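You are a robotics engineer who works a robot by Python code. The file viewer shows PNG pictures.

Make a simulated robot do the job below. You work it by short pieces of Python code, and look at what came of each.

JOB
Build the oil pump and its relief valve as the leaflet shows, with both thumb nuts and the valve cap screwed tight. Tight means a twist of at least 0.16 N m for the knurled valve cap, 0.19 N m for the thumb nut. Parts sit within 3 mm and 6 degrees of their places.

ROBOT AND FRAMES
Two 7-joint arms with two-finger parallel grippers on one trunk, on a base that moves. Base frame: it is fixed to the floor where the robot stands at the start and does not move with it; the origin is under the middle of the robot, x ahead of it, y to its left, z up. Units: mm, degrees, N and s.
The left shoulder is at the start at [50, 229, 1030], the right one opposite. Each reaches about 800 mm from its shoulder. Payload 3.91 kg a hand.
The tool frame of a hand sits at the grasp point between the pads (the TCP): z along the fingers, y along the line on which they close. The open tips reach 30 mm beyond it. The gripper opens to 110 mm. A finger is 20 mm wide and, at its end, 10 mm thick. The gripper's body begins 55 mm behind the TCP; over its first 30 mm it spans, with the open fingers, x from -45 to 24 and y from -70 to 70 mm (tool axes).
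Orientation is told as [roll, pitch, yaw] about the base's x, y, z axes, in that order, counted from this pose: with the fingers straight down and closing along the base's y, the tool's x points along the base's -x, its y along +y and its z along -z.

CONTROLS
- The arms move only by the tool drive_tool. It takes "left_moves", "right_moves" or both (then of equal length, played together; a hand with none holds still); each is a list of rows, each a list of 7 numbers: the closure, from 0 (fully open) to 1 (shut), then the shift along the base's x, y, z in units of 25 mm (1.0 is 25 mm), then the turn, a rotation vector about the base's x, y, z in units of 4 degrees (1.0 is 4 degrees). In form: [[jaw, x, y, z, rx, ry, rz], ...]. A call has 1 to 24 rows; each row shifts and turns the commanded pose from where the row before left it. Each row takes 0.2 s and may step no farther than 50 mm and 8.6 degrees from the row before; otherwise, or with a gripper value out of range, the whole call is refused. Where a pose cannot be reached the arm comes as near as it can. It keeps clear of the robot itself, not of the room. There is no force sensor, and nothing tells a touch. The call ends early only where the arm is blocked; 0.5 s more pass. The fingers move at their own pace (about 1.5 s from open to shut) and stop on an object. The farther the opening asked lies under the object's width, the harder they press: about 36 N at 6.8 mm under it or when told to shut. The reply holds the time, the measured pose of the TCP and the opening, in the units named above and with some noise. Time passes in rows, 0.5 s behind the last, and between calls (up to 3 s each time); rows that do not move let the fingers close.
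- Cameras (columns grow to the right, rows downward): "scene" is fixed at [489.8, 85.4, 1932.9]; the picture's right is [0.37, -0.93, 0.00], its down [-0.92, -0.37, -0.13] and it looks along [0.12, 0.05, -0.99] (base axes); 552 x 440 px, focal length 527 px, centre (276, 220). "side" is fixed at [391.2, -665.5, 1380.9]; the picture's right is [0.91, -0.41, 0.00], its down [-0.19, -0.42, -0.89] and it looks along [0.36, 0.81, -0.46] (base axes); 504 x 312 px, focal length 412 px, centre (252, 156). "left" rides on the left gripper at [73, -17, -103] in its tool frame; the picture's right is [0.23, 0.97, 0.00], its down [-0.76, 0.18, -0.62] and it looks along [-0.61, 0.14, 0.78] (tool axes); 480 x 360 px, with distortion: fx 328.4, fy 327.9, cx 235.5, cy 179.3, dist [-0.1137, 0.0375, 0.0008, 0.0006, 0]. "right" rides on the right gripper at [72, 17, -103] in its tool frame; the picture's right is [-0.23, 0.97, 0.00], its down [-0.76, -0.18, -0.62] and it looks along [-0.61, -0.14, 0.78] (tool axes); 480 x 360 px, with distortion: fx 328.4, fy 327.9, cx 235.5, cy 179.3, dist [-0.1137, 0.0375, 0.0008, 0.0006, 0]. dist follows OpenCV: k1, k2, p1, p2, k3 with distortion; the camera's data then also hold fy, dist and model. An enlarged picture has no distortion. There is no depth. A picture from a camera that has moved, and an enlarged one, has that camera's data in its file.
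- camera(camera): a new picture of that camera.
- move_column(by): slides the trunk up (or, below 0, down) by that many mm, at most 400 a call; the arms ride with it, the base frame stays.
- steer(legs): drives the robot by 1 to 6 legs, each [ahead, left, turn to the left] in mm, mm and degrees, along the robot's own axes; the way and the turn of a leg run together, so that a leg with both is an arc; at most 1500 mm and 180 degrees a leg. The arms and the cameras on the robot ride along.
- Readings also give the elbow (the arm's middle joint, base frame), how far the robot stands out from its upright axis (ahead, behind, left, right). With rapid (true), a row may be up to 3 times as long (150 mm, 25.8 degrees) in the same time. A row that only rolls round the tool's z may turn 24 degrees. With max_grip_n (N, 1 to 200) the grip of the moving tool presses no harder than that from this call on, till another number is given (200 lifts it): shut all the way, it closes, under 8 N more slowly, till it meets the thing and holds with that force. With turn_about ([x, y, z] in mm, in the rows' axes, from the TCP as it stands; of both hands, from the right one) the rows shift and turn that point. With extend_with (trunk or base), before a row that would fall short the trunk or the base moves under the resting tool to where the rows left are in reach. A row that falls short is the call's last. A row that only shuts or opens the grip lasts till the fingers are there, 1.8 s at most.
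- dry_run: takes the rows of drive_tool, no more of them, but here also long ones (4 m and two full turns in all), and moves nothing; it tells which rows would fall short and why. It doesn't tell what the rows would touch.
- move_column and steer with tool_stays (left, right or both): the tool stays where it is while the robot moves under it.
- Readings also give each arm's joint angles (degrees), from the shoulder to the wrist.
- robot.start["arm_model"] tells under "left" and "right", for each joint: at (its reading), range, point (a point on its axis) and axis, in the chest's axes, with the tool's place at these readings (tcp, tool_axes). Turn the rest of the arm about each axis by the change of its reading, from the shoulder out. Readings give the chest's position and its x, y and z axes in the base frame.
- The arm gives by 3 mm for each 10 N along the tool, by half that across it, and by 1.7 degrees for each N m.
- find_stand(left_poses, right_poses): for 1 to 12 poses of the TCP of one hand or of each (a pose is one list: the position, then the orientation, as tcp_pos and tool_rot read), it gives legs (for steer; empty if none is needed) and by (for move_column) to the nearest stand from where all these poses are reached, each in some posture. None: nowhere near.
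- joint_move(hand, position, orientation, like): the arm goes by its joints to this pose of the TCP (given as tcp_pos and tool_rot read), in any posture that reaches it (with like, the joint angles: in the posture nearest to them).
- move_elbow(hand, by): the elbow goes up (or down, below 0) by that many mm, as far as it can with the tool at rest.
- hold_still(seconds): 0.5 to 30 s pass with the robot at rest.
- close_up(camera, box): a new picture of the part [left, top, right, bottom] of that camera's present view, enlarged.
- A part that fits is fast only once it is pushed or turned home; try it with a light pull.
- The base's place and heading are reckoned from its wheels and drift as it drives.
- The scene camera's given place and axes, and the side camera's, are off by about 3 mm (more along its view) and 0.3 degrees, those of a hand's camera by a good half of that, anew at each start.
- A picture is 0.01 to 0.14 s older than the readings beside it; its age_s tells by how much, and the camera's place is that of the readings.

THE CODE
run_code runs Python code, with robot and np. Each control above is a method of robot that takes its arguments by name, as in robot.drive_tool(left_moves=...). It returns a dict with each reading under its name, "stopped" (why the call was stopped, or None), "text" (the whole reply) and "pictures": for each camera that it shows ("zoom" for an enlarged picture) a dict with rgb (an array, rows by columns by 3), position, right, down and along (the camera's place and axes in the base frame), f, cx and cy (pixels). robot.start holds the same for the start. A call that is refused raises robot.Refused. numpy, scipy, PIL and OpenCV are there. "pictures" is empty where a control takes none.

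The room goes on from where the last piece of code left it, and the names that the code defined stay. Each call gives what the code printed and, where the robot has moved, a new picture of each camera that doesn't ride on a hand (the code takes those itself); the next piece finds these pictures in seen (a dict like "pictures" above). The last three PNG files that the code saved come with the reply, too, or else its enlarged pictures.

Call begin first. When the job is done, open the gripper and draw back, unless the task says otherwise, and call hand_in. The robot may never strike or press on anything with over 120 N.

Request:
begin()

```text
The code runs in /workdir/runs/start0.
time: 0.0
left_tcp_pos: [488.8, 198.5, 1202.2]
left_tool_rot: [0.0, 0.0, 0.1]
left_finger_gap: 110.1
left_joint angles: [139.9, 19.2, -115.8, 49.8, -49.5, 115.2, -151.1]
left_elbow: [246.9, 313.1, 1251.1]
right_tcp_pos: [362.2, -206.3, 1103.7]
right_tool_rot: [0.0, 0.0, 0.0]
right_finger_gap: 110.0
right_joint angles: [123.3, 47.3, -81.1, 103.7, -57.5, 115.2, -114.3]
right_elbow: [236.1, -443.6, 1155.2]
trunk travel left (down, up): [-250.0, 253.0]
robot x, y, heading: [1.0, -0.2, 0.2]
stands out: [536.0, 295.0, 385.0, 509.0]
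chest position: [0.4, 0.8, 1030.3]
chest axes: [[1.0, 0.0, 0.0], [0.0, 1.0, 0.0], [0.0, 0.0, 1.0]]
at 0 s; pictures: scene, side
```

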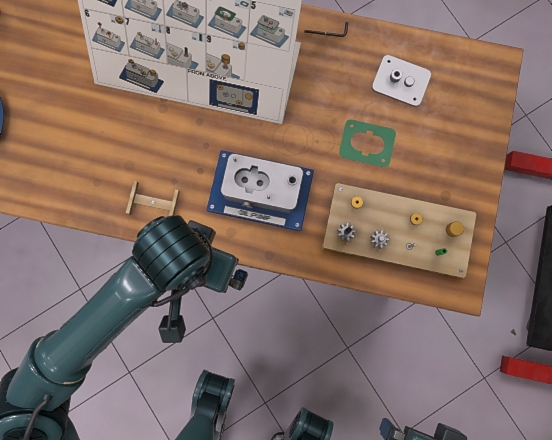

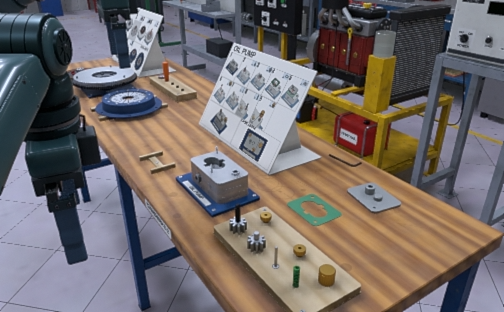

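```python
from PIL import Image
import cv2, json
def save(p,name):
    Image.fromarray(p['rgb']).save(name)
print(robot.start.keys())
print(robot.start['arm_model'])
r=robot.close_up(camera='side',box=[195,35,325,175]); save(r['pictures']['zoom'],'a.png')
print({k:v for k,v in r['pictures']['zoom'].items() if k!='rgb'}, r['pictures']['zoom']['rgb'].shape)
r=robot.close_up(camera='scene',box=[70,0,310,130]); save(r['pictures']['zoom'],'b.png')
r=robot.close_up(camera='side',box=[165,140,405,312]); save(r['pictures']['zoom'],'c.png')
```

```text
dict_keys(['stopped', 'text', 'time', 'left_tcp_pos', 'left_tool_rot', 'left_finger_gap', 'left_joint angles', 'left_elbow', 'right_tcp_pos', 'right_tool_rot', 'right_finger_gap', 'right_joint angles', 'right_elbow', 'trunk travel left (down, up)', 'robot x, y, heading', 'stands out', 'chest position', 'chest axes', 'pictures', 'arm_model'])
{'left': {'at': [139.92, 19.17, -115.83, 49.76, -49.55, 115.16, -151.05], 'range': [[-66.0, 170.0], [-23.0, 147.0], [-147.0, 147.0], [2.0, 144.0], [-164.0, 164.0], [-115.0, 115.0], [-172.0, 172.0]], 'point': [[50.0, 164.6, 0.0], [50.0, 229.0, 0.0], [106.6, 259.5, 67.2], [249.0, 313.8, 222.9], [327.6, 287.9, 275.5], [489.3, 198.7, 362.3], [489.3, 198.7, 307.3]], 'axis': [[0.0, -1.0, 0.0], [-0.7651, 0.0, 0.6439], [-0.6082, -0.3284, -0.7227], [0.5966, 0.4115, -0.689], [-0.7926, 0.4369, -0.4253], [0.4829, 0.8757, -0.0005], [0.0001, 0.0006, 1.0]], 'slides': [False, False, False, False, False, False, False], 'tcp': [489.3, 198.6, 172.3], 'tool_axes': [[-1.0, -0.0013, 0.0001], [-0.0013, 1.0, -0.0006], [-0.0001, -0.0006, -1.0]]}, 'right': {'at': [123.31, 47.28, -81.06, 103.68, -57.45, 115.16, -114.29], 'range': [[-66.0, 170.0], [-23.0, 147.0], [-147.0, 147.0], [2.0, 144.0], [-164.0, 164.0], [-115.0, 115.0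], [-172.0, 172.0]], 'point': [[50.0, -164.6, 0.0], [50.0, -229.0, 0.0], [102.7, -297.3, 34.6], [236.2, -443.3, 126.1], [285.4, -375.2, 176.6], [361.4, -207.0, 263.4], [361.4, -207.0, 208.4]], 'axis': [[0.0, -1.0, 0.0], [0.5491, 0.0, -0.8357], [0.567, -0.7346, 0.3726], [-0.6379, -0.1054, 0.7629], [0.3723, 0.8249, 0.4253], [-0.9115, 0.4114, 0.0], [0.0001, 0.0001, -1.0]], 'slides': [False, False, False, False, False, False, False], 'tcp': [361.4, -206.9, 73.4], 'tool_axes': [[-1.0, 0.0001, -0.0001], [0.0001, 1.0, 0.0001], [0.0001, 0.0001, -1.0]]}}
{'position': array([ 391.2, -665.5, 1380.9]), 'right': array([ 0.9128, -0.4084,  0.    ]), 'down': array([-0.187, -0.418, -0.889]), 'along': array([ 0.363 ,  0.8115, -0.458 ]), 'f': 918.7, 'cx': 234.2, 'cy': 269.7, 'age_s': 0.06} (312, 504, 3)
at 0 s; pictures: a.png, b.png, c.png
```

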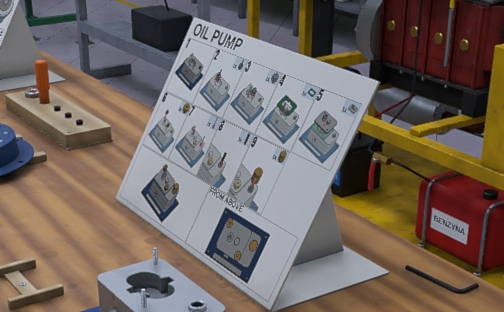

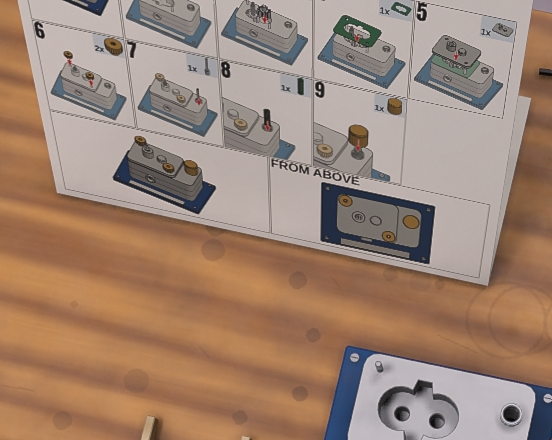

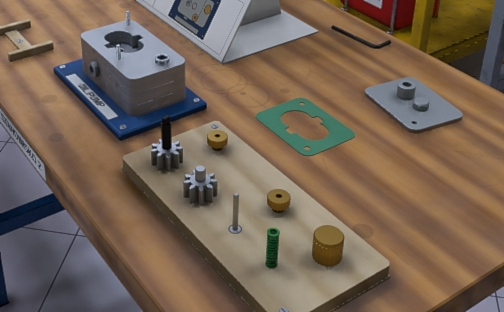

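```python
def zoom(cam,box,name,scale=2):
    r=robot.close_up(camera=cam,box=box); p=r['pictures']['zoom']
    im=Image.fromarray(p['rgb']); im=im.resize((im.width*scale,im.height*scale),Image.LANCZOS); im.save(name); return p
z1=zoom('scene',[200,135,325,240],'a.png')
z2=zoom('scene',[320,170,480,290],'b.png')
z3=zoom('scene',[320,40,460,175],'c.png')
```

```text
at 0 s; pictures: a.png, b.png, c.png
```

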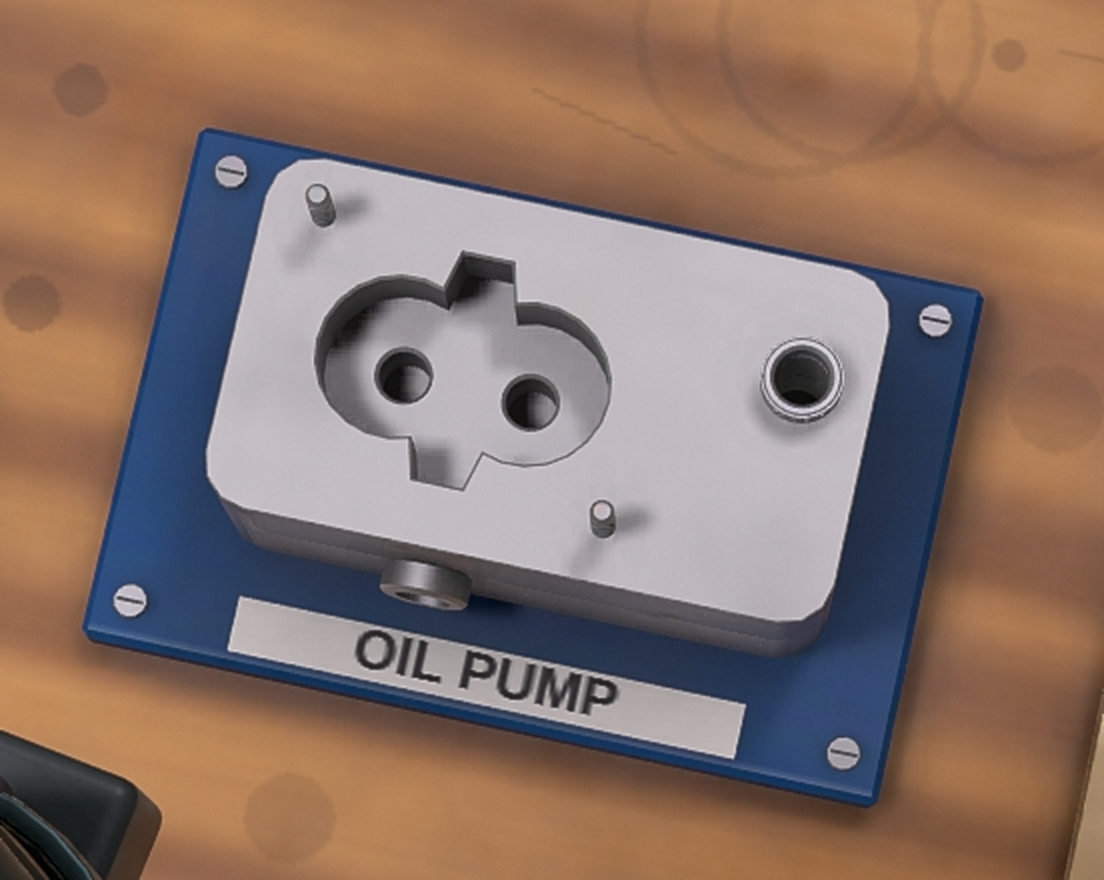

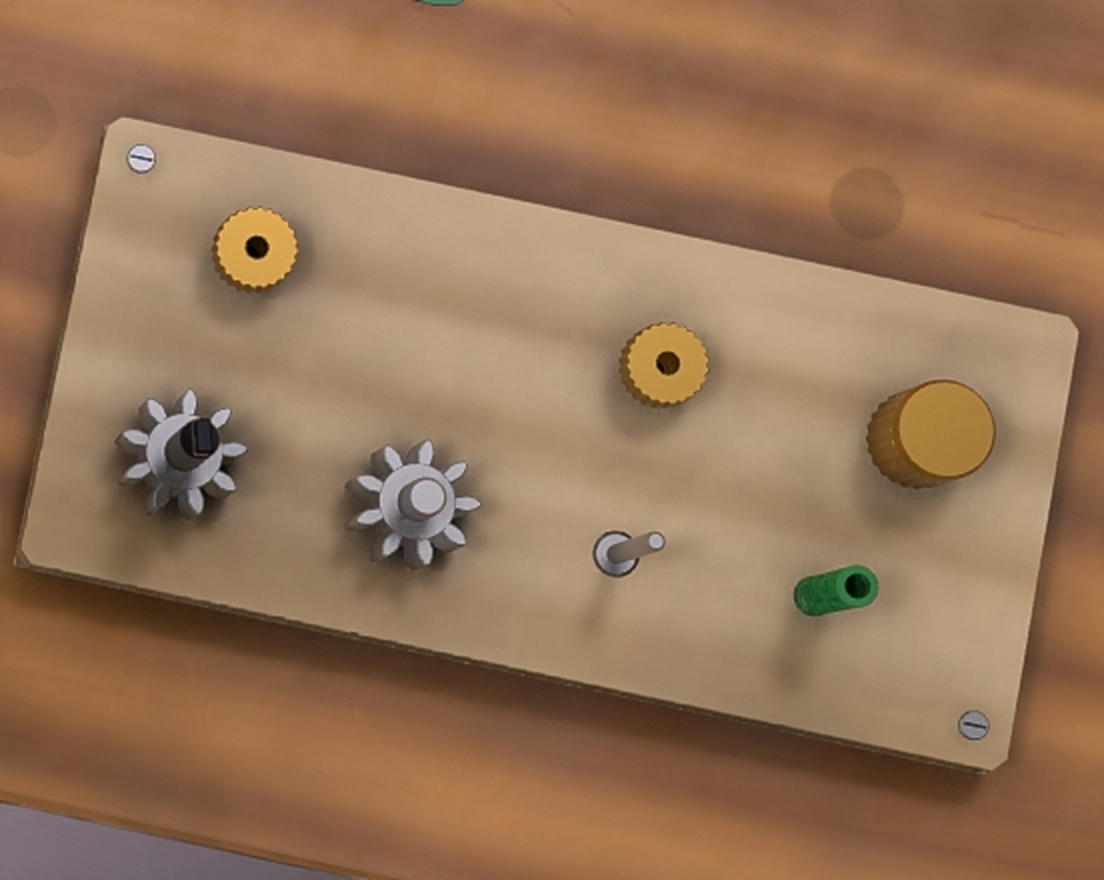

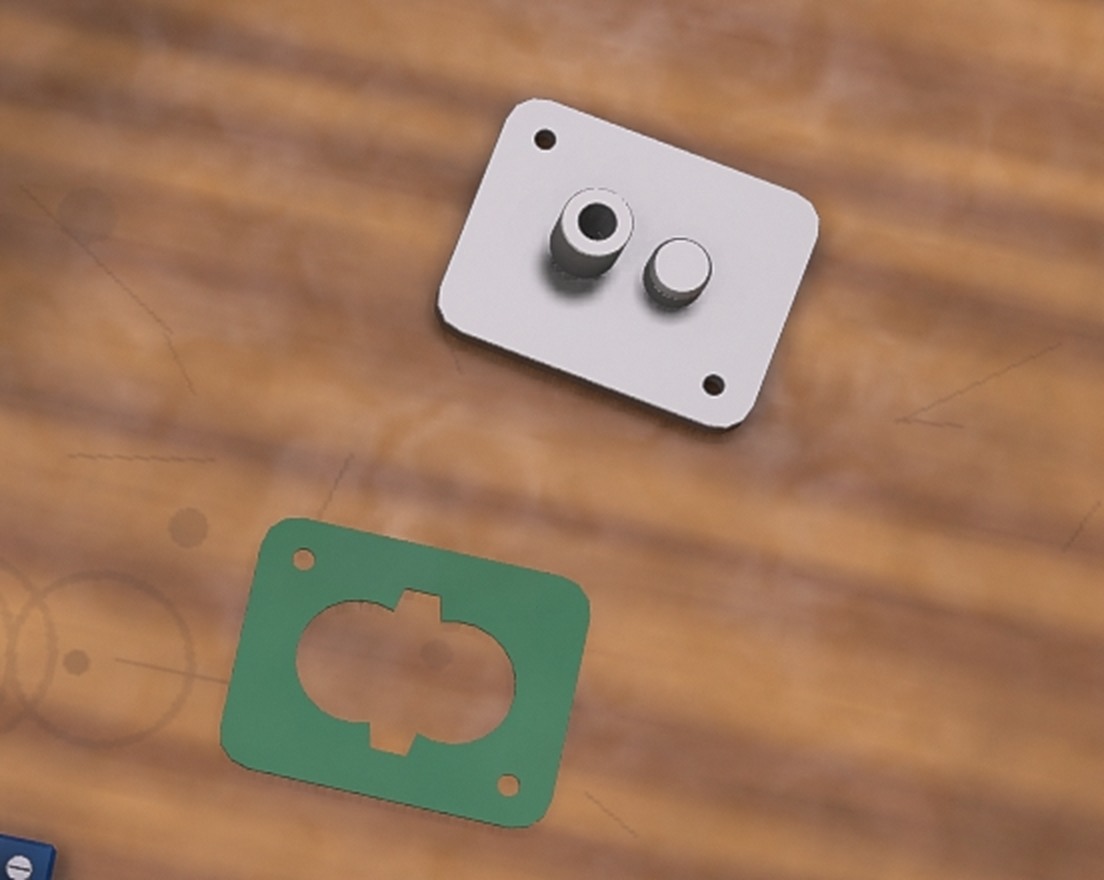

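```python
z=zoom('scene',[75,0,190,90],'a.png')
z=zoom('scene',[185,0,305,100],'b.png')
z=zoom('side',[215,50,315,120],'c.png')
```

```text
at 0 s; pictures: a.png, b.png, c.png
```

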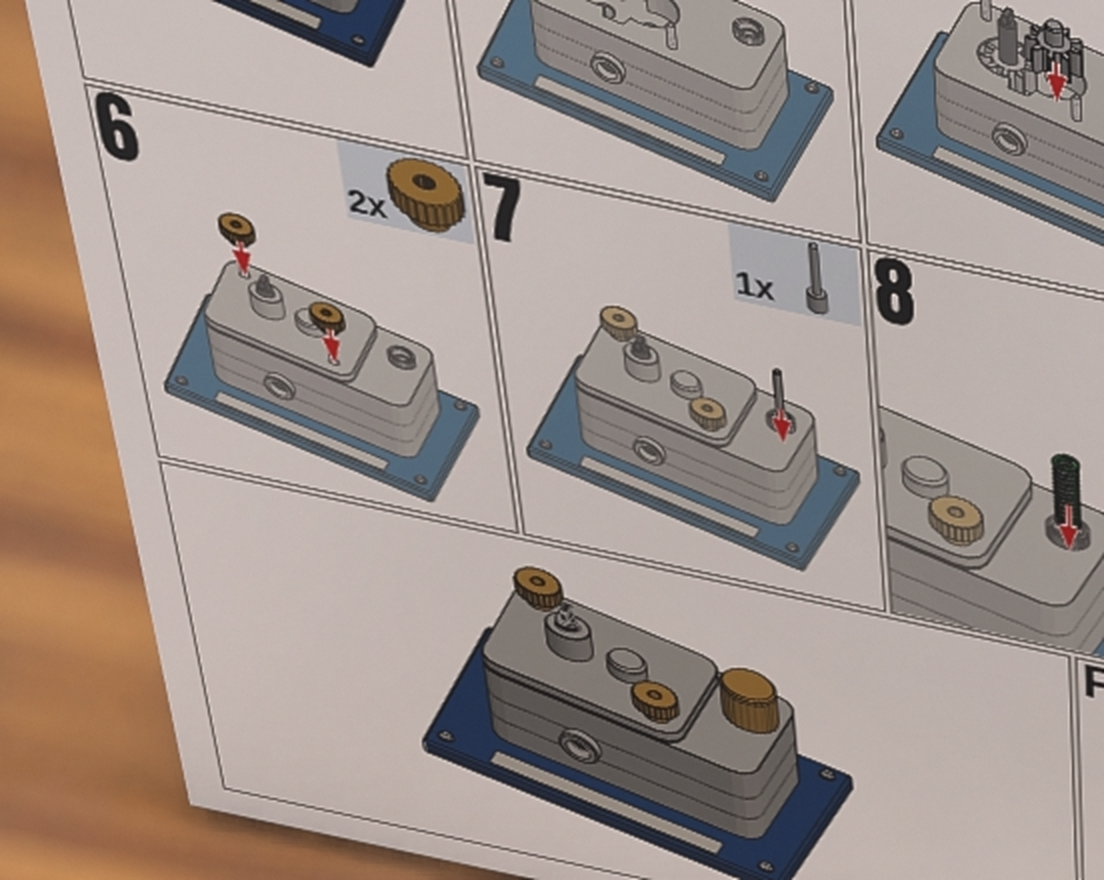

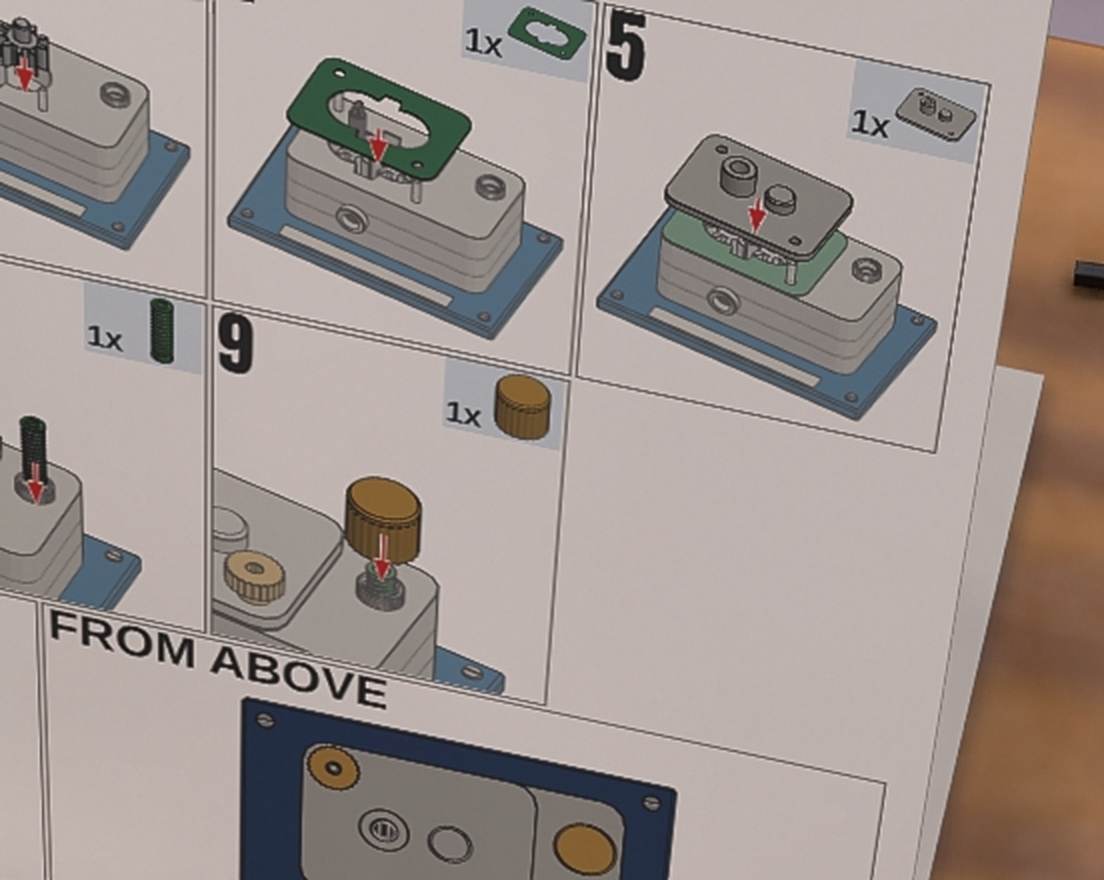

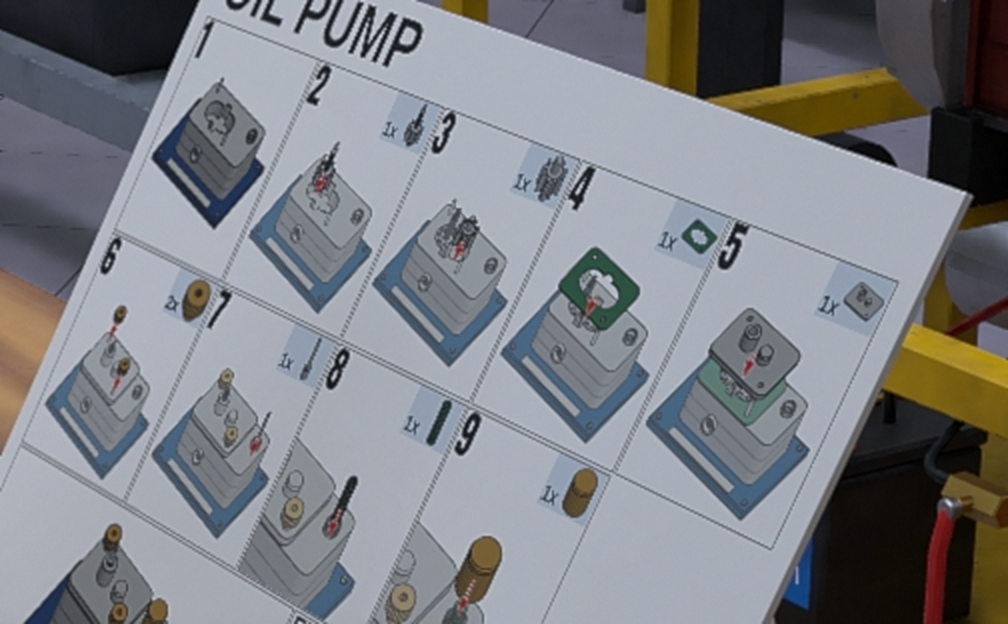

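```python
s1=zoom('side',[170,140,265,220],'a.png')
s2=zoom('side',[210,200,365,305],'b.png')
s3=zoom('side',[280,170,410,235],'c.png')
for p in (z1,z2,z3,s1,s2,s3): print({k:v for k,v in p.items() if k!='rgb'})
```

```text
{'position': array([ 489.8,   85.4, 1932.9]), 'right': array([ 0.3703, -0.9289,  0.    ]), 'down': array([-0.9207, -0.367 , -0.1327]), 'along': array([ 0.1233,  0.0491, -0.9912]), 'f': 2207.9, 'cx': 332.6, 'cy': 356.2, 'age_s': 0.06}
{'position': array([ 489.8,   85.4, 1932.9]), 'right': array([ 0.3703, -0.9289,  0.    ]), 'down': array([-0.9207, -0.367 , -0.1327]), 'along': array([ 0.1233,  0.0491, -0.9912]), 'f': 1817.8, 'cx': -151.8, 'cy': 185.5, 'age_s': 0.06}
{'position': array([ 489.8,   85.4, 1932.9]), 'right': array([ 0.3703, -0.9289,  0.    ]), 'down': array([-0.9207, -0.367 , -0.1327]), 'along': array([ 0.1233,  0.0491, -0.9912]), 'f': 1717.3, 'cx': -95.6, 'cy': 586.7, 'age_s': 0.06}
{'position': array([ 391.2, -665.5, 1380.9]), 'right': array([ 0.9128, -0.4084,  0.    ]), 'down': array([-0.187, -0.418, -0.889]), 'along': array([ 0.363 ,  0.8115, -0.458 ]), 'f': 1607.7, 'cx': 386.5, 'cy': 62.4, 'age_s': 0.06}
{'position': array([ 391.2, -665.5, 1380.9]), 'right': array([ 0.9128, -0.4084,  0.    ]), 'down': array([-0.187, -0.418, -0.889]), 'along': array([ 0.363 ,  0.8115, -0.458 ]), 'f': 1224.9, 'cx': 146.5, 'cy': -130.7, 'age_s': 0.06}
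{'position': array([ 391.2, -665.5, 1380.9]), 'right': array([ 0.9128, -0.4084,  0.    ]), 'down': array([-0.187, -0.418, -0.889]), 'along': array([ 0.363 ,  0.8115, -0.458 ]), 'f': 1598.2, 'cx': -108.6, 'cy': -24.3, 'age_s': 0.06}
at 0 s; pictures: a.png, b.png, c.png
```

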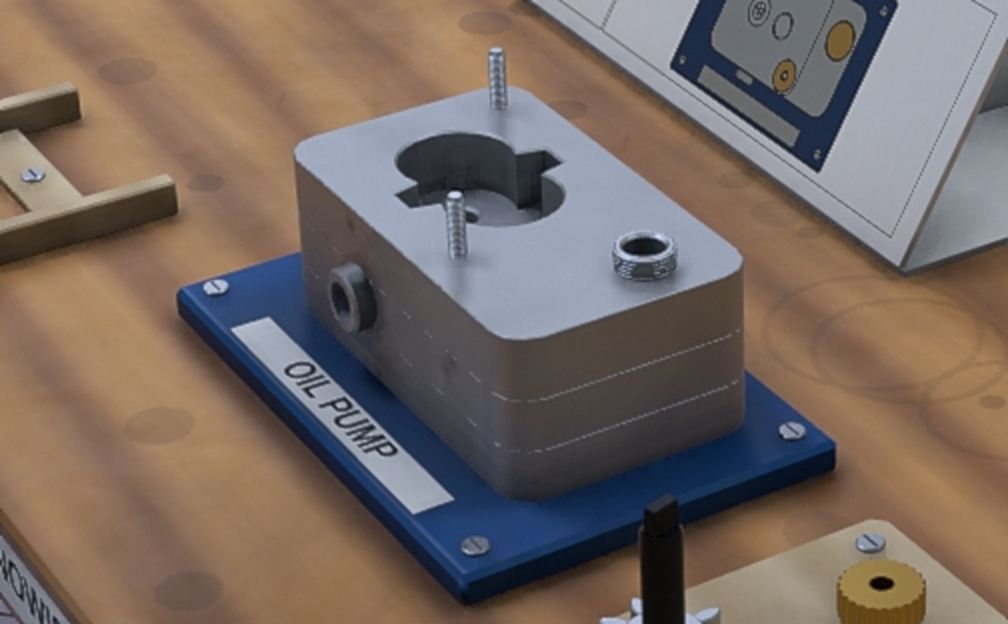

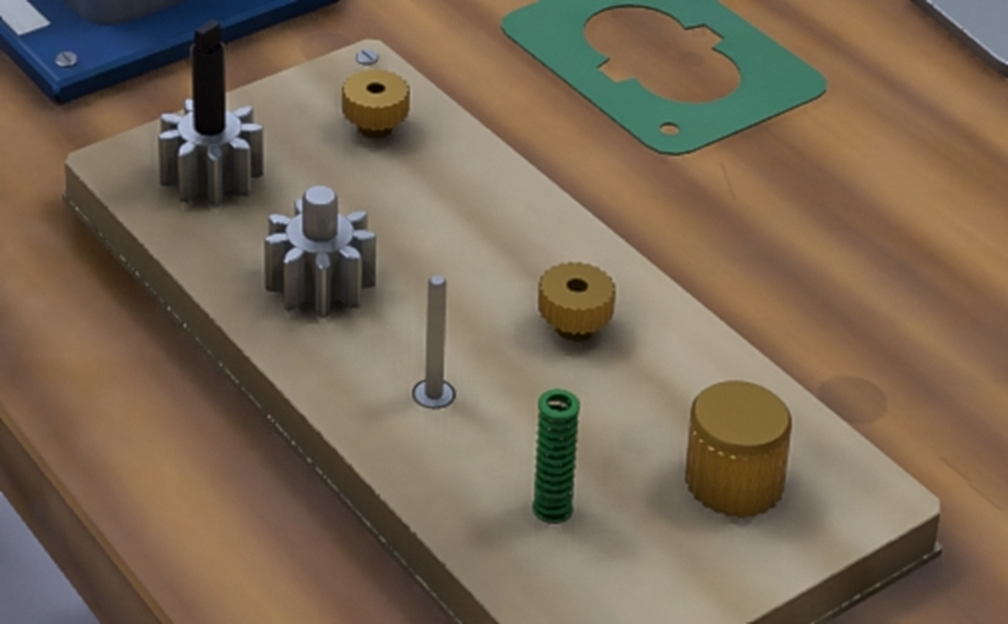

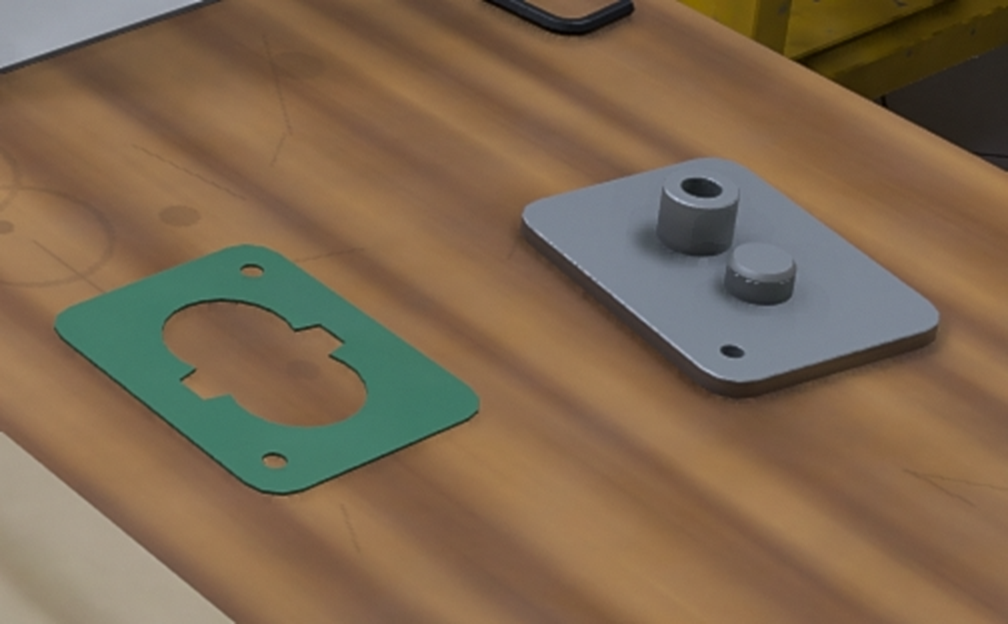

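```python
np.set_printoptions(precision=2,suppress=True,linewidth=160)
def ray(p,uv,s=2):
    u,v=uv[0]/s,uv[1]/s
    x=(u-p['cx'])/p['f']; y=(v-p['cy'])/p.get('fy',p['f'])
    if 'dist' in p and p['dist'] is not None:
        xy=cv2.undistortPoints(np.array([[[x,y]]],float),np.eye(3),np.array(p['dist'],float))[0,0]; x,y=xy
    d=np.array(p['along'])+x*np.array(p['right'])+y*np.array(p['down'])
    return np.array(p['position'],float),d/np.linalg.norm(d)
def tri(rays):
    A=np.zeros((3,3));b=np.zeros(3)
    for o,d in rays:
        M=np.eye(3)-np.outer(d,d);A+=M;b+=M@o
    X=np.linalg.solve(A,b)
    return X,[round(float(np.linalg.norm(np.cross(X-o,d))),2) for o,d in rays]
def onz(p,uv,z,s=2):
    o,d=ray(p,uv,s); return o+d*(z-o[2])/d[2]
pts={
'studA_top':(z1,(317,194),s1,(497,50)),
'studB_top':(z1,(602,512),s1,(455,195)),
'studA_bot':(z1,(323,215),s1,(498,106)),
'studB_bot':(z1,(603,527),s1,(458,254)),
'valve_top':(z1,(803,377),s1,(644,243)),
'base_screw_nr':(z1,(843,752),s1,(475,545)),
'base_screw_fr':(z1,(935,319),s1,(792,430)),
'base_screw_nl':(z1,(129,600),s1,(216,287)),
'drive_top':(z2,(203,436),s2,(208,28)),
'idler_top':(z2,(427,495),s2,(320,195)),
'nut1':(z2,(257,246),s2,(375,88)),
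'nut2':(z2,(668,362),s2,(577,285)),
'plunger_top':(z2,(656,541),s2,(437,280)),
'plunger_bot':(z2,(616,553),s2,(434,393)),
'spring_top':(z2,(858,585),s2,(559,402)),
'cap_top':(z2,(946,428),s2,(741,413)),
'tray_screw':(z2,(141,157),s2,(366,57)),
'gask_h1':(z3,(303,558),s3,(252,270)),
'gask_h2':(z3,(508,785),s3,(274,460)),
'cover_boss':(z3,(597,220),s3,(701,187)),
'cover_boss2':(z3,(682,264),s3,(761,261)),
'cover_h2':(z3,(713,384),s3,(732,351)),
}
P0={}
for k,(a,u,b,v) in pts.items():
    X,e=tri([ray(a,u),ray(b,v)]);P0[k]=X;print(k,X,e)
```

```text
studA_top [702.61 258.94 908.75] [0.57, 0.57]
studB_top [656.28 167.46 909.04] [0.43, 0.43]
studA_bot [702.45 259.24 887.62] [0.32, 0.32]
studB_bot [656.33 167.56 888.16] [0.39, 0.39]
valve_top [706.21 136.03 896.85] [0.16, 0.16]
base_screw_nr [634.07  94.72 831.66] [0.06, 0.06]
base_screw_fr [746.16 113.54 831.73] [0.07, 0.07]
base_screw_nl [604.12 276.27 831.01] [0.8, 0.8]
drive_top [654.31  -4.81 901.72] [0.08, 0.08]
idler_top [666.08 -73.94 874.92] [0.44, 0.44]
nut1 [720.73  -3.4  856.4 ] [0.45, 0.45]
nut2 [ 733.04 -129.66  856.73] [0.65, 0.65]
plunger_top [ 676.33 -138.52  884.71] [0.54, 0.54]
plunger_bot [ 676.67 -138.37  838.82] [0.5, 0.5]
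spring_top [ 686.35 -197.82  881.14] [0.79, 0.79]
cap_top [ 742.44 -210.45  866.5 ] [0.92, 0.92]
tray_screw [737.09  37.83 839.44] [0.43, 0.43]
gask_h1 [882.8   63.81 819.34] [0.14, 0.14]
gask_h2 [834.82 -26.82 819.71] [0.29, 0.29]
cover_boss [1018.54   14.62  844.19] [0.4, 0.4]
cover_boss2 [1018.5   -17.41  835.12] [0.89, 0.89]
cover_h2 [988.   -42.52 825.15] [0.38, 0.38]
at 0 s; pictures: none, as the robot has not moved
```

```python
def cam(c,name=None,scale=2):
    r=robot.camera(camera=c);p=r['pictures'][c]
    if name:
        im=Image.fromarray(p['rgb']); im=im.resize((im.width*scale,im.height*scale),Image.LANCZOS); im.save(name)
    return p
pl=cam('left','a.png');pr=cam('right','b.png')
print({k:v for k,v in pl.items() if k!='rgb'})
sc=robot.start['pictures']['scene']
for uv in [(0,213),(480,315),(523,48),(310,8),(283,123),(95,85),(152,202)]: print(uv,onz(sc,uv,819,1))
z=zoom('side',[20,130,140,280],'c.png')
```

```text
{'position': array([ 415.1,  182. , 1307.6]), 'right': array([-0.23,  0.97, -0.  ]), 'down': array([0.76, 0.18, 0.62]), 'along': array([ 0.61,  0.14, -0.78]), 'f': 328.4, 'cx': 235.5, 'cy': 179.3, 'fy': 327.9, 'dist': array([-0.11,  0.04,  0.  ,  0.  ,  0.  ]), 'model': 'radial', 'age_s': 0.046}
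(0, 213) [424.01 693.95 819.  ]
(480, 315) [ 600.26 -327.97  819.  ]
(523, 48) [1191.88 -227.83  819.  ]
(310, 8) [1104.64  247.91  819.  ]
(283, 123) [832.82 205.6  819.  ]
(95, 85) [759.77 623.29 819.  ]
(152, 202) [566.13 401.78 819.  ]
at 0 s; pictures: a.png, b.png, c.png
```

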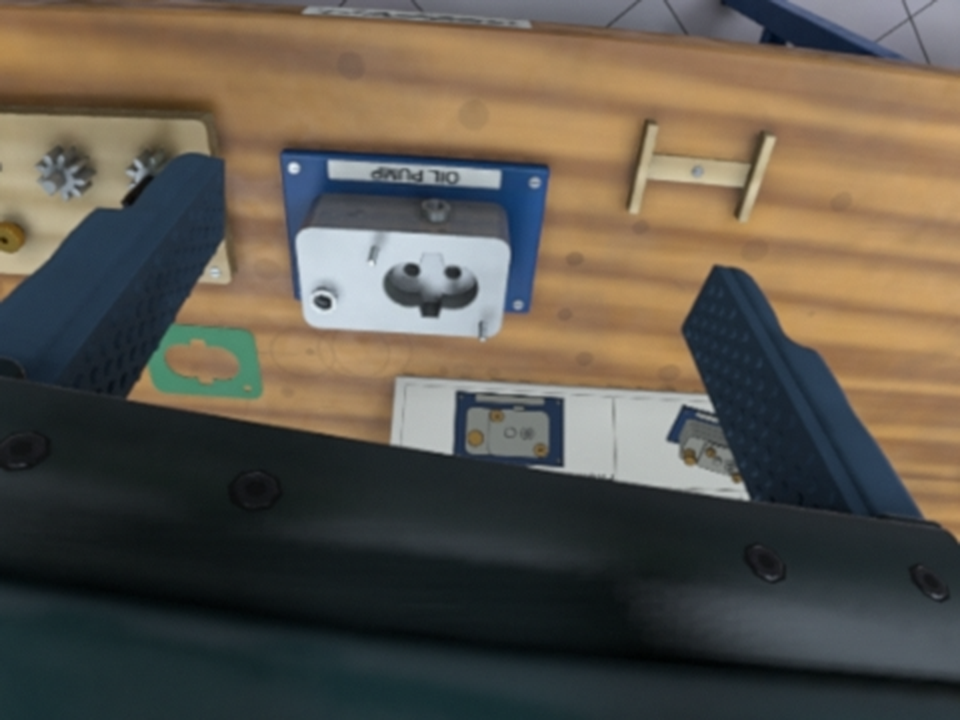

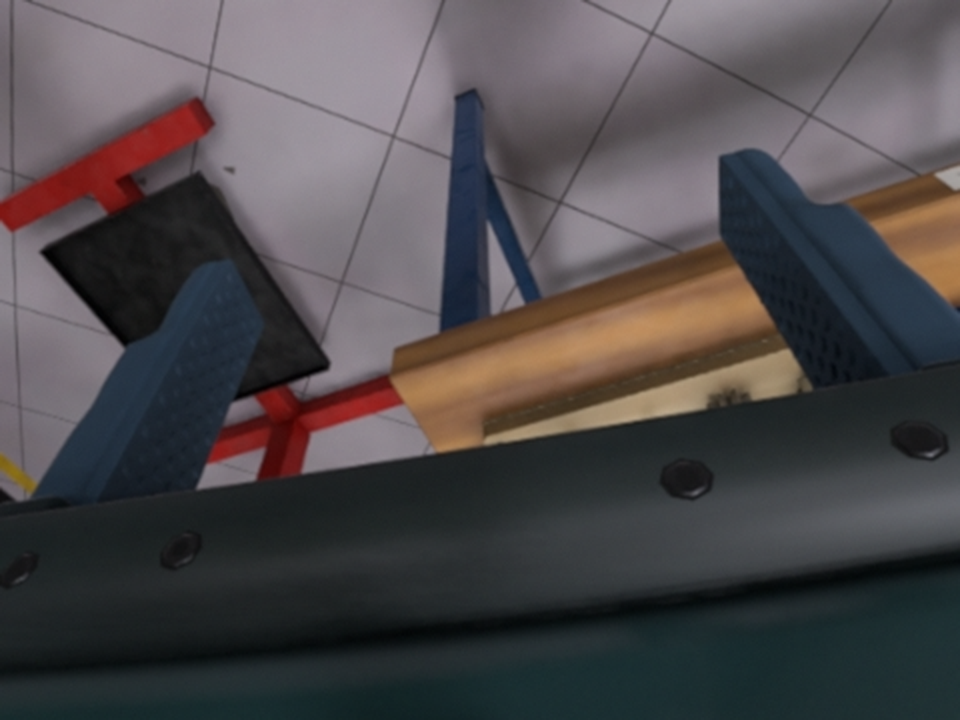

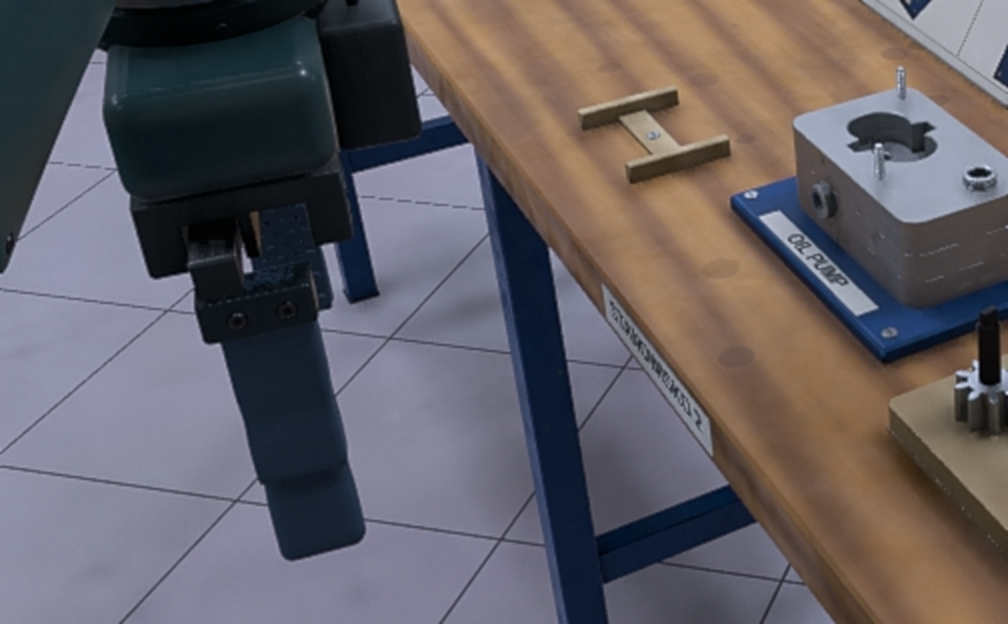

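```python
z=zoom('scene',[120,280,500,440],'a.png')
for uv in [(212,372),(312,410),(232,380),(430,430)]: print(uv,onz(sc,uv,0,1),onz(sc,uv,150,1))
z=zoom('side',[0,150,260,312],'b.png')
print(robot.find_stand(right_poses=[[1018,14,870,0,0,10],[680,190,940,0,0,10],[742,-210,880,0,0,10]]))
```

```text
(212, 372) [138.17 190.65   0.  ] [165.46 182.48 150.  ]
(312, 410) [ 148.62 -187.51    0.  ] [ 175.1  -166.33  150.  ]
(232, 380) [139.   113.93   0.  ] [166.22 111.72 150.  ]
(430, 430) [ 239.1 -597.1    0. ] [ 258.55 -544.14  150.  ]
{'stopped': None, 'text': 'legs: [[300.0, 75.0, 0.0], [0.0, 0.0, 60.0]]\nby: 0.0', 'legs': [[300.0, 75.0, 0.0], [0.0, 0.0, 60.0]], 'by': 0.0, 'pictures': {}}
at 0 s; pictures: scene, side, a.png, b.png
```

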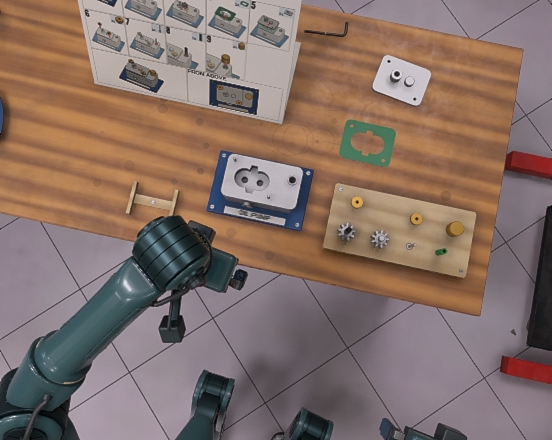

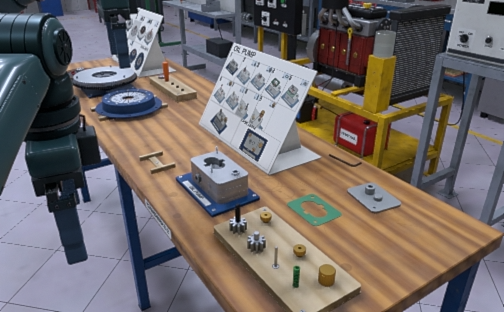

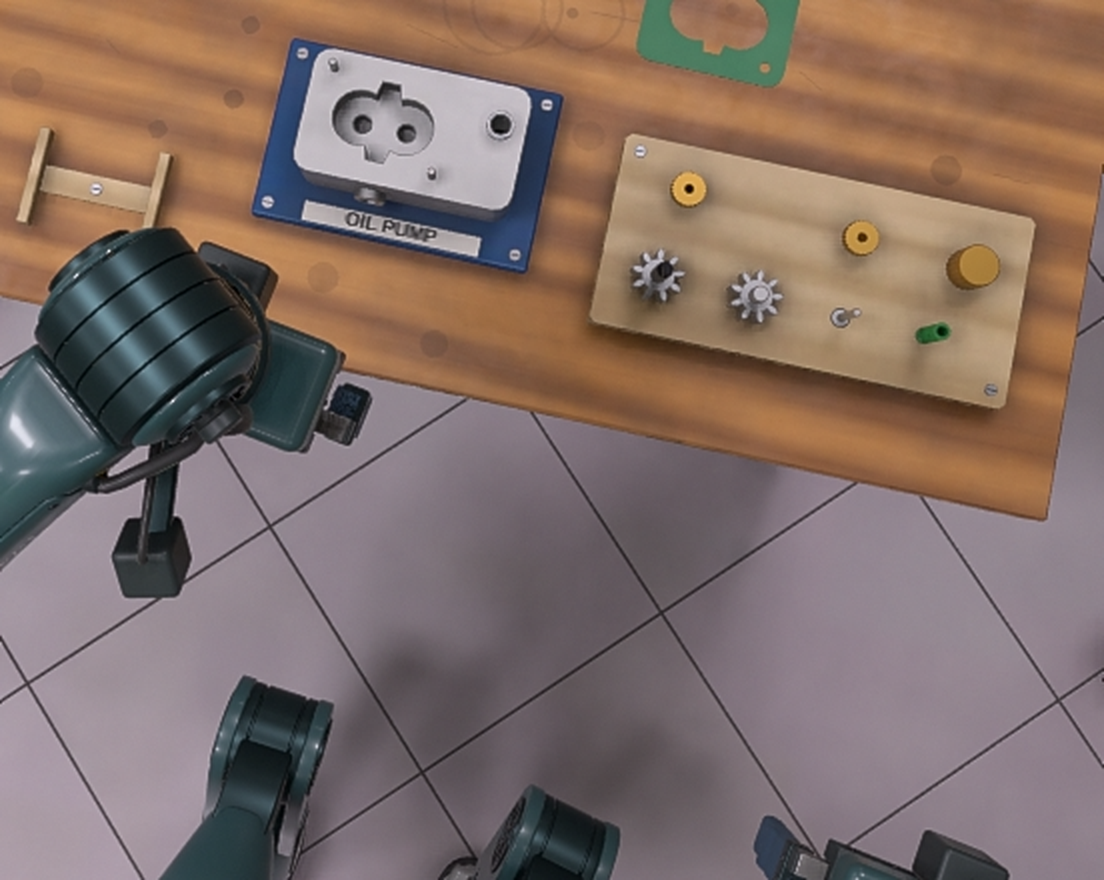

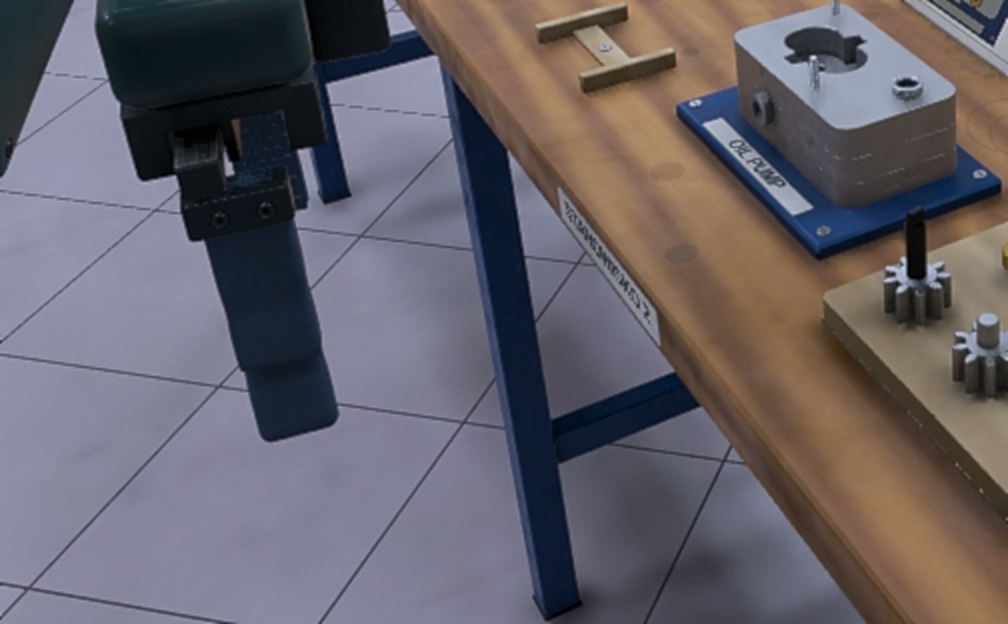

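```python
from scipy.spatial.transform import Rotation as Rot
from scipy.optimize import least_squares
TH=np.radians(9.6); F=np.array([np.cos(TH),np.sin(TH),0]); L=np.array([-np.sin(TH),np.cos(TH),0]); Z=np.array([0,0,1.])
def fl(p): return np.array([p@F,p@L,p[2]])
print('leg',fl(onz(z,(557,605),0)))
print('leg right',fl(onz(pr,(470,98),0)))
sd=robot.start['pictures']['side']
o,d=ray(sd,(317,72),1); 
lr=fl(onz(sc,(283,123),819,1)); print('leaflet corner',lr, fl(onz(sc,(95,85),819,1)))
t=(lr[1]-o@L)/(d@L); print('leaflet top',fl(o+t*d))
for k,v in P0.items(): print(k,fl(v))
R0=np.array([[-1,0,0],[0,1,0],[0,0,-1.]])
def Rof(rpy): return Rot.from_euler('xyz',rpy,degrees=True).as_matrix()@R0
def rpyof(R): return Rot.from_matrix(R@R0.T).as_euler('xyz',degrees=True)
AM=robot.start['arm_model']
def fk(h,q):
    m=AM[h];R=np.eye(3);t=np.zeros(3);pts=[]
    for i in range(7):
        a=np.array(m['axis'][i]);a/=np.linalg.norm(a);p=np.array(m['point'][i]);pts.append(R@p+t)
        Ri=Rot.from_rotvec(a*np.radians(q[i]-m['at'][i])).as_matrix()
        t=R@(p-Ri@p)+t;R=R@Ri
    return R@np.array(m['tcp'])+t,R@np.array(m['tool_axes']).T,pts
print(fk('right',AM['right']['at']))
```

```text
leg [597.95 590.42   0.  ]
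leg right [ 582.29 -373.84    0.  ]
leaflet corner [855.45  63.83 819.  ] [853.08 487.86 819.  ]
leaflet top [1002.4    63.83 1083.  ]
studA_top [735.95 138.14 908.75]
studB_top [675.01  55.67 909.04]
studA_bot [735.85 138.46 887.62]
studB_bot [675.08  55.76 888.16]
valve_top [719.01  16.35 896.85]
base_screw_nr [640.99 -12.35 831.66]
base_screw_fr [754.65 -12.49 831.73]
base_screw_nl [641.73 171.65 831.01]
drive_top [ 644.34 -113.86  901.72]
idler_top [ 644.42 -183.98  874.92]
nut1 [ 710.07 -123.55  856.4 ]
nut2 [ 701.15 -250.09  856.73]
plunger_top [ 643.76 -249.37  884.71]
plunger_bot [ 644.12 -249.28  838.82]
spring_top [ 643.75 -309.51  881.14]
cap_top [ 696.94 -331.32  866.5 ]
tray_screw [733.08 -85.62 839.44]
gask_h1 [881.08 -84.31 819.34]
gask_h2 [ 818.65 -165.66  819.71]
cover_boss [1006.72 -155.44  844.19]
cover_boss2 [1001.33 -187.02  835.12]
cover_h2 [ 967.07 -206.7   825.15]
(array([ 361.4, -206.9,   73.4]), array([[-1.,  0.,  0.],
       [ 0.,  1.,  0.],
       [-0.,  0., -1.]]), [array([  50. , -164.6,    0. ]), array([  50., -229.,    0.]), array([ 102.7, -297.3,   34.6]), array([ 236.2, -443.3,  126.1]), array([ 285.4, -375.2,  176.6]), array([ 361.4, -207. ,  263.4]), array([ 361.4, -207. ,  208.4])])
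at 0 s; pictures: none, as the robot has not moved
```

```python
def show(r):
    print(r['text'])
r=robot.move_column(by=150); 
tgt=260*F+110*L
print(tgt)
r=robot.steer(legs=[[0,0,9.4],[259,110,0]]); show(r)
```

```text
[238.01 151.82   0.  ]
time: 5.4
left_tcp_pos: [694.7, 426.0, 1352.8]
left_tool_rot: [-0.1, -0.1, 9.5]
left_finger_gap: 110.1
left_joint angles: [139.9, 19.1, -115.6, 49.5, -49.8, 115.4, -151.1]
left_elbow: [439.2, 500.0, 1401.6]
right_tcp_pos: [635.0, 4.4, 1252.3]
right_tool_rot: [0.0, 0.0, 9.4]
right_finger_gap: 110.0
right_joint angles: [123.4, 47.2, -81.0, 103.5, -57.4, 115.3, -114.4]
right_elbow: [549.2, -251.2, 1303.8]
trunk travel left (down, up): [-399.0, 104.0]
robot x, y, heading: [243.0, 150.2, 9.6]
stands out: [536.0, 295.0, 385.0, 508.0]
chest position: [244.8, 149.5, 1178.5]
chest axes: [[0.9865, 0.1636, -0.0004], [-0.1636, 0.9865, -0.0002], [0.0004, 0.0002, 1.0]]
at 5 s; pictures: scene, side
```

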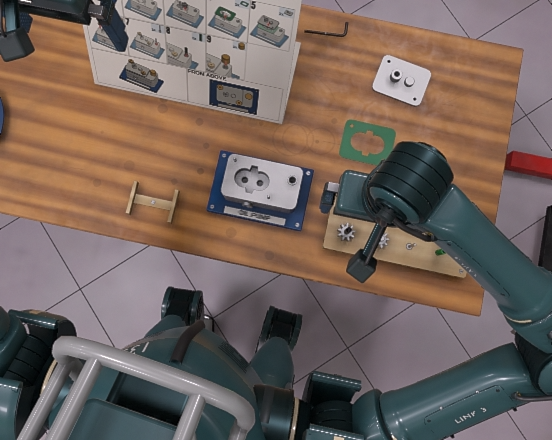

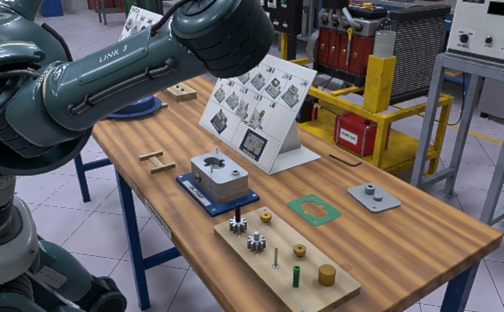

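```python
LAST={}
def upd(r):
    LAST.update({k:v for k,v in r.items() if k!='pictures'}); return r
def meas(h,r=None):
    r=r or LAST
    return np.array(r[h+'_tcp_pos'],float),Rof(r[h+'_tool_rot'])
A=[]
for i in range(8):
    r=upd(robot.hold_still(seconds=0.5)); A.append(list(r['right_tcp_pos'])+list(r['right_tool_rot'])+[r['right_finger_gap']]+list(r['chest position'])+list(r['right_joint angles']))
A=np.array(A);print(A);print(A.std(0))
r=robot.camera(camera='right');print(r.keys());print(r['text'])
p=r['pictures']['right'];print({k:(v.tolist() if hasattr(v,'tolist') else v) for k,v in p.items() if k!='rgb'})
save(p,'a.png')
print(fl(onz(seen['scene'],(205,322),1150,1)))
```

```text
[[ 635.1    4.3 1252.5    0.     0.     9.4  110.   244.9  149.5 1178.5  123.4   47.2  -81.   103.5  -57.4  115.3 -114.4]
 [ 635.     4.3 1252.5    0.     0.     9.4  110.   244.9  149.5 1178.5  123.4   47.2  -81.   103.5  -57.4  115.3 -114.4]
 [ 635.1    4.3 1252.5    0.     0.     9.4  110.   244.9  149.5 1178.5  123.4   47.2  -81.   103.5  -57.4  115.3 -114.4]
 [ 635.1    4.4 1252.5    0.     0.     9.4  110.   244.9  149.5 1178.5  123.4   47.2  -81.   103.5  -57.4  115.3 -114.4]
 [ 635.1    4.4 1252.5    0.     0.     9.4  110.   244.9  149.5 1178.5  123.4   47.2  -81.   103.5  -57.4  115.3 -114.4]
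 [ 635.1    4.3 1252.5    0.     0.     9.4  110.   244.9  149.5 1178.5  123.4   47.2  -81.   103.5  -57.4  115.3 -114.4]
 [ 635.1    4.3 1252.5    0.     0.     9.4  110.   244.9  149.5 1178.5  123.4   47.2  -81.   103.5  -57.4  115.3 -114.4]
 [ 635.1    4.3 1252.5    0.     0.     9.4  110.   244.9  149.5 1178.5  123.4   47.2  -81.   103.5  -57.4  115.3 -114.4]]
[0.03 0.04 0.   0.   0.   0.   0.   0.   0.   0.   0.   0.   0.   0.   0.   0.   0.  ]
dict_keys(['stopped', 'text', 'taken', 'pictures'])
taken
{'position': [560.7, 9.4, 1356.8], 'right': [0.0647, 0.9979, 0.0011], 'down': [0.7807, -0.0513, 0.6229], 'along': [0.6216, -0.0395, -0.7823], 'f': 328.4, 'cx': 235.5, 'cy': 179.3, 'fy': 327.9, 'dist': [-0.1137, 0.0375, 0.0008, 0.0006, 0.0], 'model': 'radial', 'age_s': 0.037}
[ 430.87   94.44 1150.  ]
at 9 s; pictures: scene, side, a.png
```

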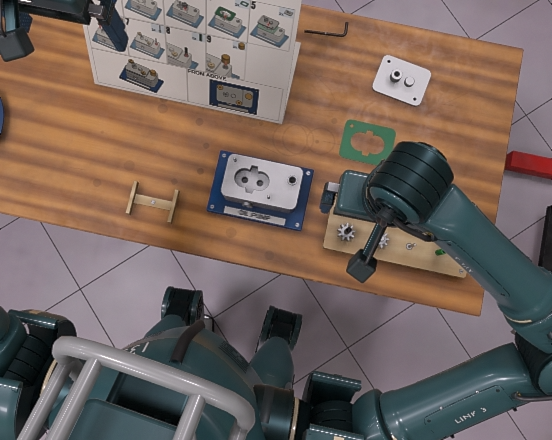

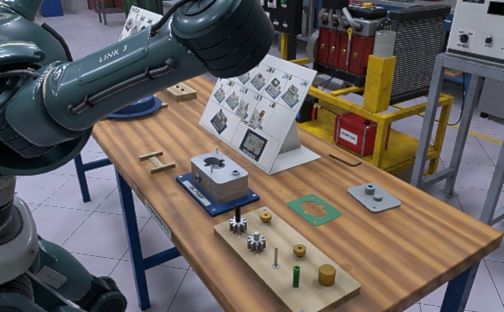

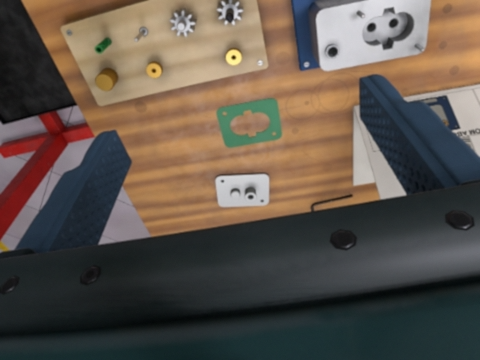

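```python
T=np.array([F,L,Z])   # base -> table
def tp(p):
    q=dict(p)
    for k in ('position','right','down','along'): q[k]=T@np.array(p[k],float)
    return q
def Rt(roll=0,pitch=0,yaw=0): return Rof([roll,pitch,yaw])
def mt(h,r=None):
    p,R=meas(h,r); return T@p,T@R
CMD={h:list(mt(h))+[0.0] for h in('left','right')}
def resync(h):
    p,R=mt(h);CMD[h][0]=p;CMD[h][1]=R
def jw(gap): return float(np.clip(1-gap/110.,0,1))
def rows_to(h,pos=None,R=None,jaw=None,v=20,w=6,n=None,start=None):
    p0,Rr0,j0=start or CMD[h]
    pos=p0 if pos is None else np.array(pos,float); R=Rr0 if R is None else R; jaw=j0 if jaw is None else jaw
    dp=T.T@(pos-p0); rv=T.T@np.degrees(Rot.from_matrix(R@Rr0.T).as_rotvec())
    n=n or int(max(1,np.ceil(np.linalg.norm(dp)/v),np.ceil(np.linalg.norm(rv)/w)))
    return [[float(jaw)]+list(map(float,dp/n/25))+list(map(float,rv/n/4)) for i in range(n)]
def play(h,rows,**kw):
    for i in range(0,len(rows),24):
        ch=rows[i:i+24]
        r=upd(robot.drive_tool(**{h+'_moves':ch},**kw))
        for row in ch:
            CMD[h][0]=CMD[h][0]+T@np.array(row[1:4])*25
            CMD[h][1]=Rot.from_rotvec(T@np.radians(np.array(row[4:7])*4)).as_matrix()@CMD[h][1]
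            CMD[h][2]=row[0]
        if r['stopped']:
            print('STOPPED',r['stopped']); print(r['text']); resync(h); raise RuntimeError('stopped')
    return r
def stat(h):
    p,R=mt(h); e=np.degrees(Rot.from_matrix(R@CMD[h][1].T).as_rotvec())
    print(h,'pos',p,'rpy',rpyof(R),'err',p-CMD[h][0],e,'gap',LAST[h+'_finger_gap'],'q',LAST[h+'_joint angles'])
def go(h,pos=None,R=None,jaw=None,v=20,w=6,n=None,quiet=False,**kw):
    r=play(h,rows_to(h,pos,R,jaw,v,w,n),**kw)
    if not quiet: stat(h)
    return r
def rel(h,d,**kw): return go(h,CMD[h][0]+np.array(d,float),**kw)
def dry(h,pos,R):
    r=robot.dry_run(**{h+'_moves':rows_to(h,pos,R,v=45,w=8)}); print(r['text']); return r
def outimg(a,name,scale=2):
    im=Image.fromarray(a); im=im.resize((int(im.width*scale),int(im.height*scale)),Image.LANCZOS); im.save(name)
def cam(c,name=None,scale=2):
    p=tp(robot.camera(camera=c)['pictures'][c])
    if c in('left','right'): p['tool']=mt(c)
    p['cam']=c
    if name: outimg(p['rgb'],name,scale)
    return p
def zoom(c,box,name=None,scale=2):
    p=tp(robot.close_up(camera=c,box=[int(round(b)) for b in box])['pictures']['zoom'])
    if c in('left','right'): p['tool']=mt(c)
    p['cam']=c
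    if name: outimg(p['rgb'],name,scale)
    return p
def proj(p,X):
    X=np.atleast_2d(np.array(X,float))-p['position']
    zz=X@p['along'];x=X@p['right']/zz;y=X@p['down']/zz
    if p.get('dist') is not None:
        k1,k2,p1,p2,k3=p['dist'];r2=x*x+y*y;g=1+k1*r2+k2*r2*r2
        x,y=x*g+2*p1*x*y+p2*(r2+2*x*x),y*g+p1*(r2+2*y*y)+2*p2*x*y
    return np.stack([p['cx']+p['f']*x,p['cy']+p.get('fy',p['f'])*y],-1).squeeze()
dry('right',[660,-115,1000],Rt())
go('right',[660,-115,1000],Rt(),v=25)
p=cam('right','a.png')
```

```text
every row is in reach
right pos [ 661.4  -115.52  997.1 ] rpy [ 0.   0.1 -0.2] err [ 1.4  -0.52 -2.9 ] [ 0.   0.1 -0.2] gap 110.0 q [101.5, 55.9, -102.0, 118.6, -85.5, 84.8, -118.2]
at 12 s; pictures: scene, side, a.png
```

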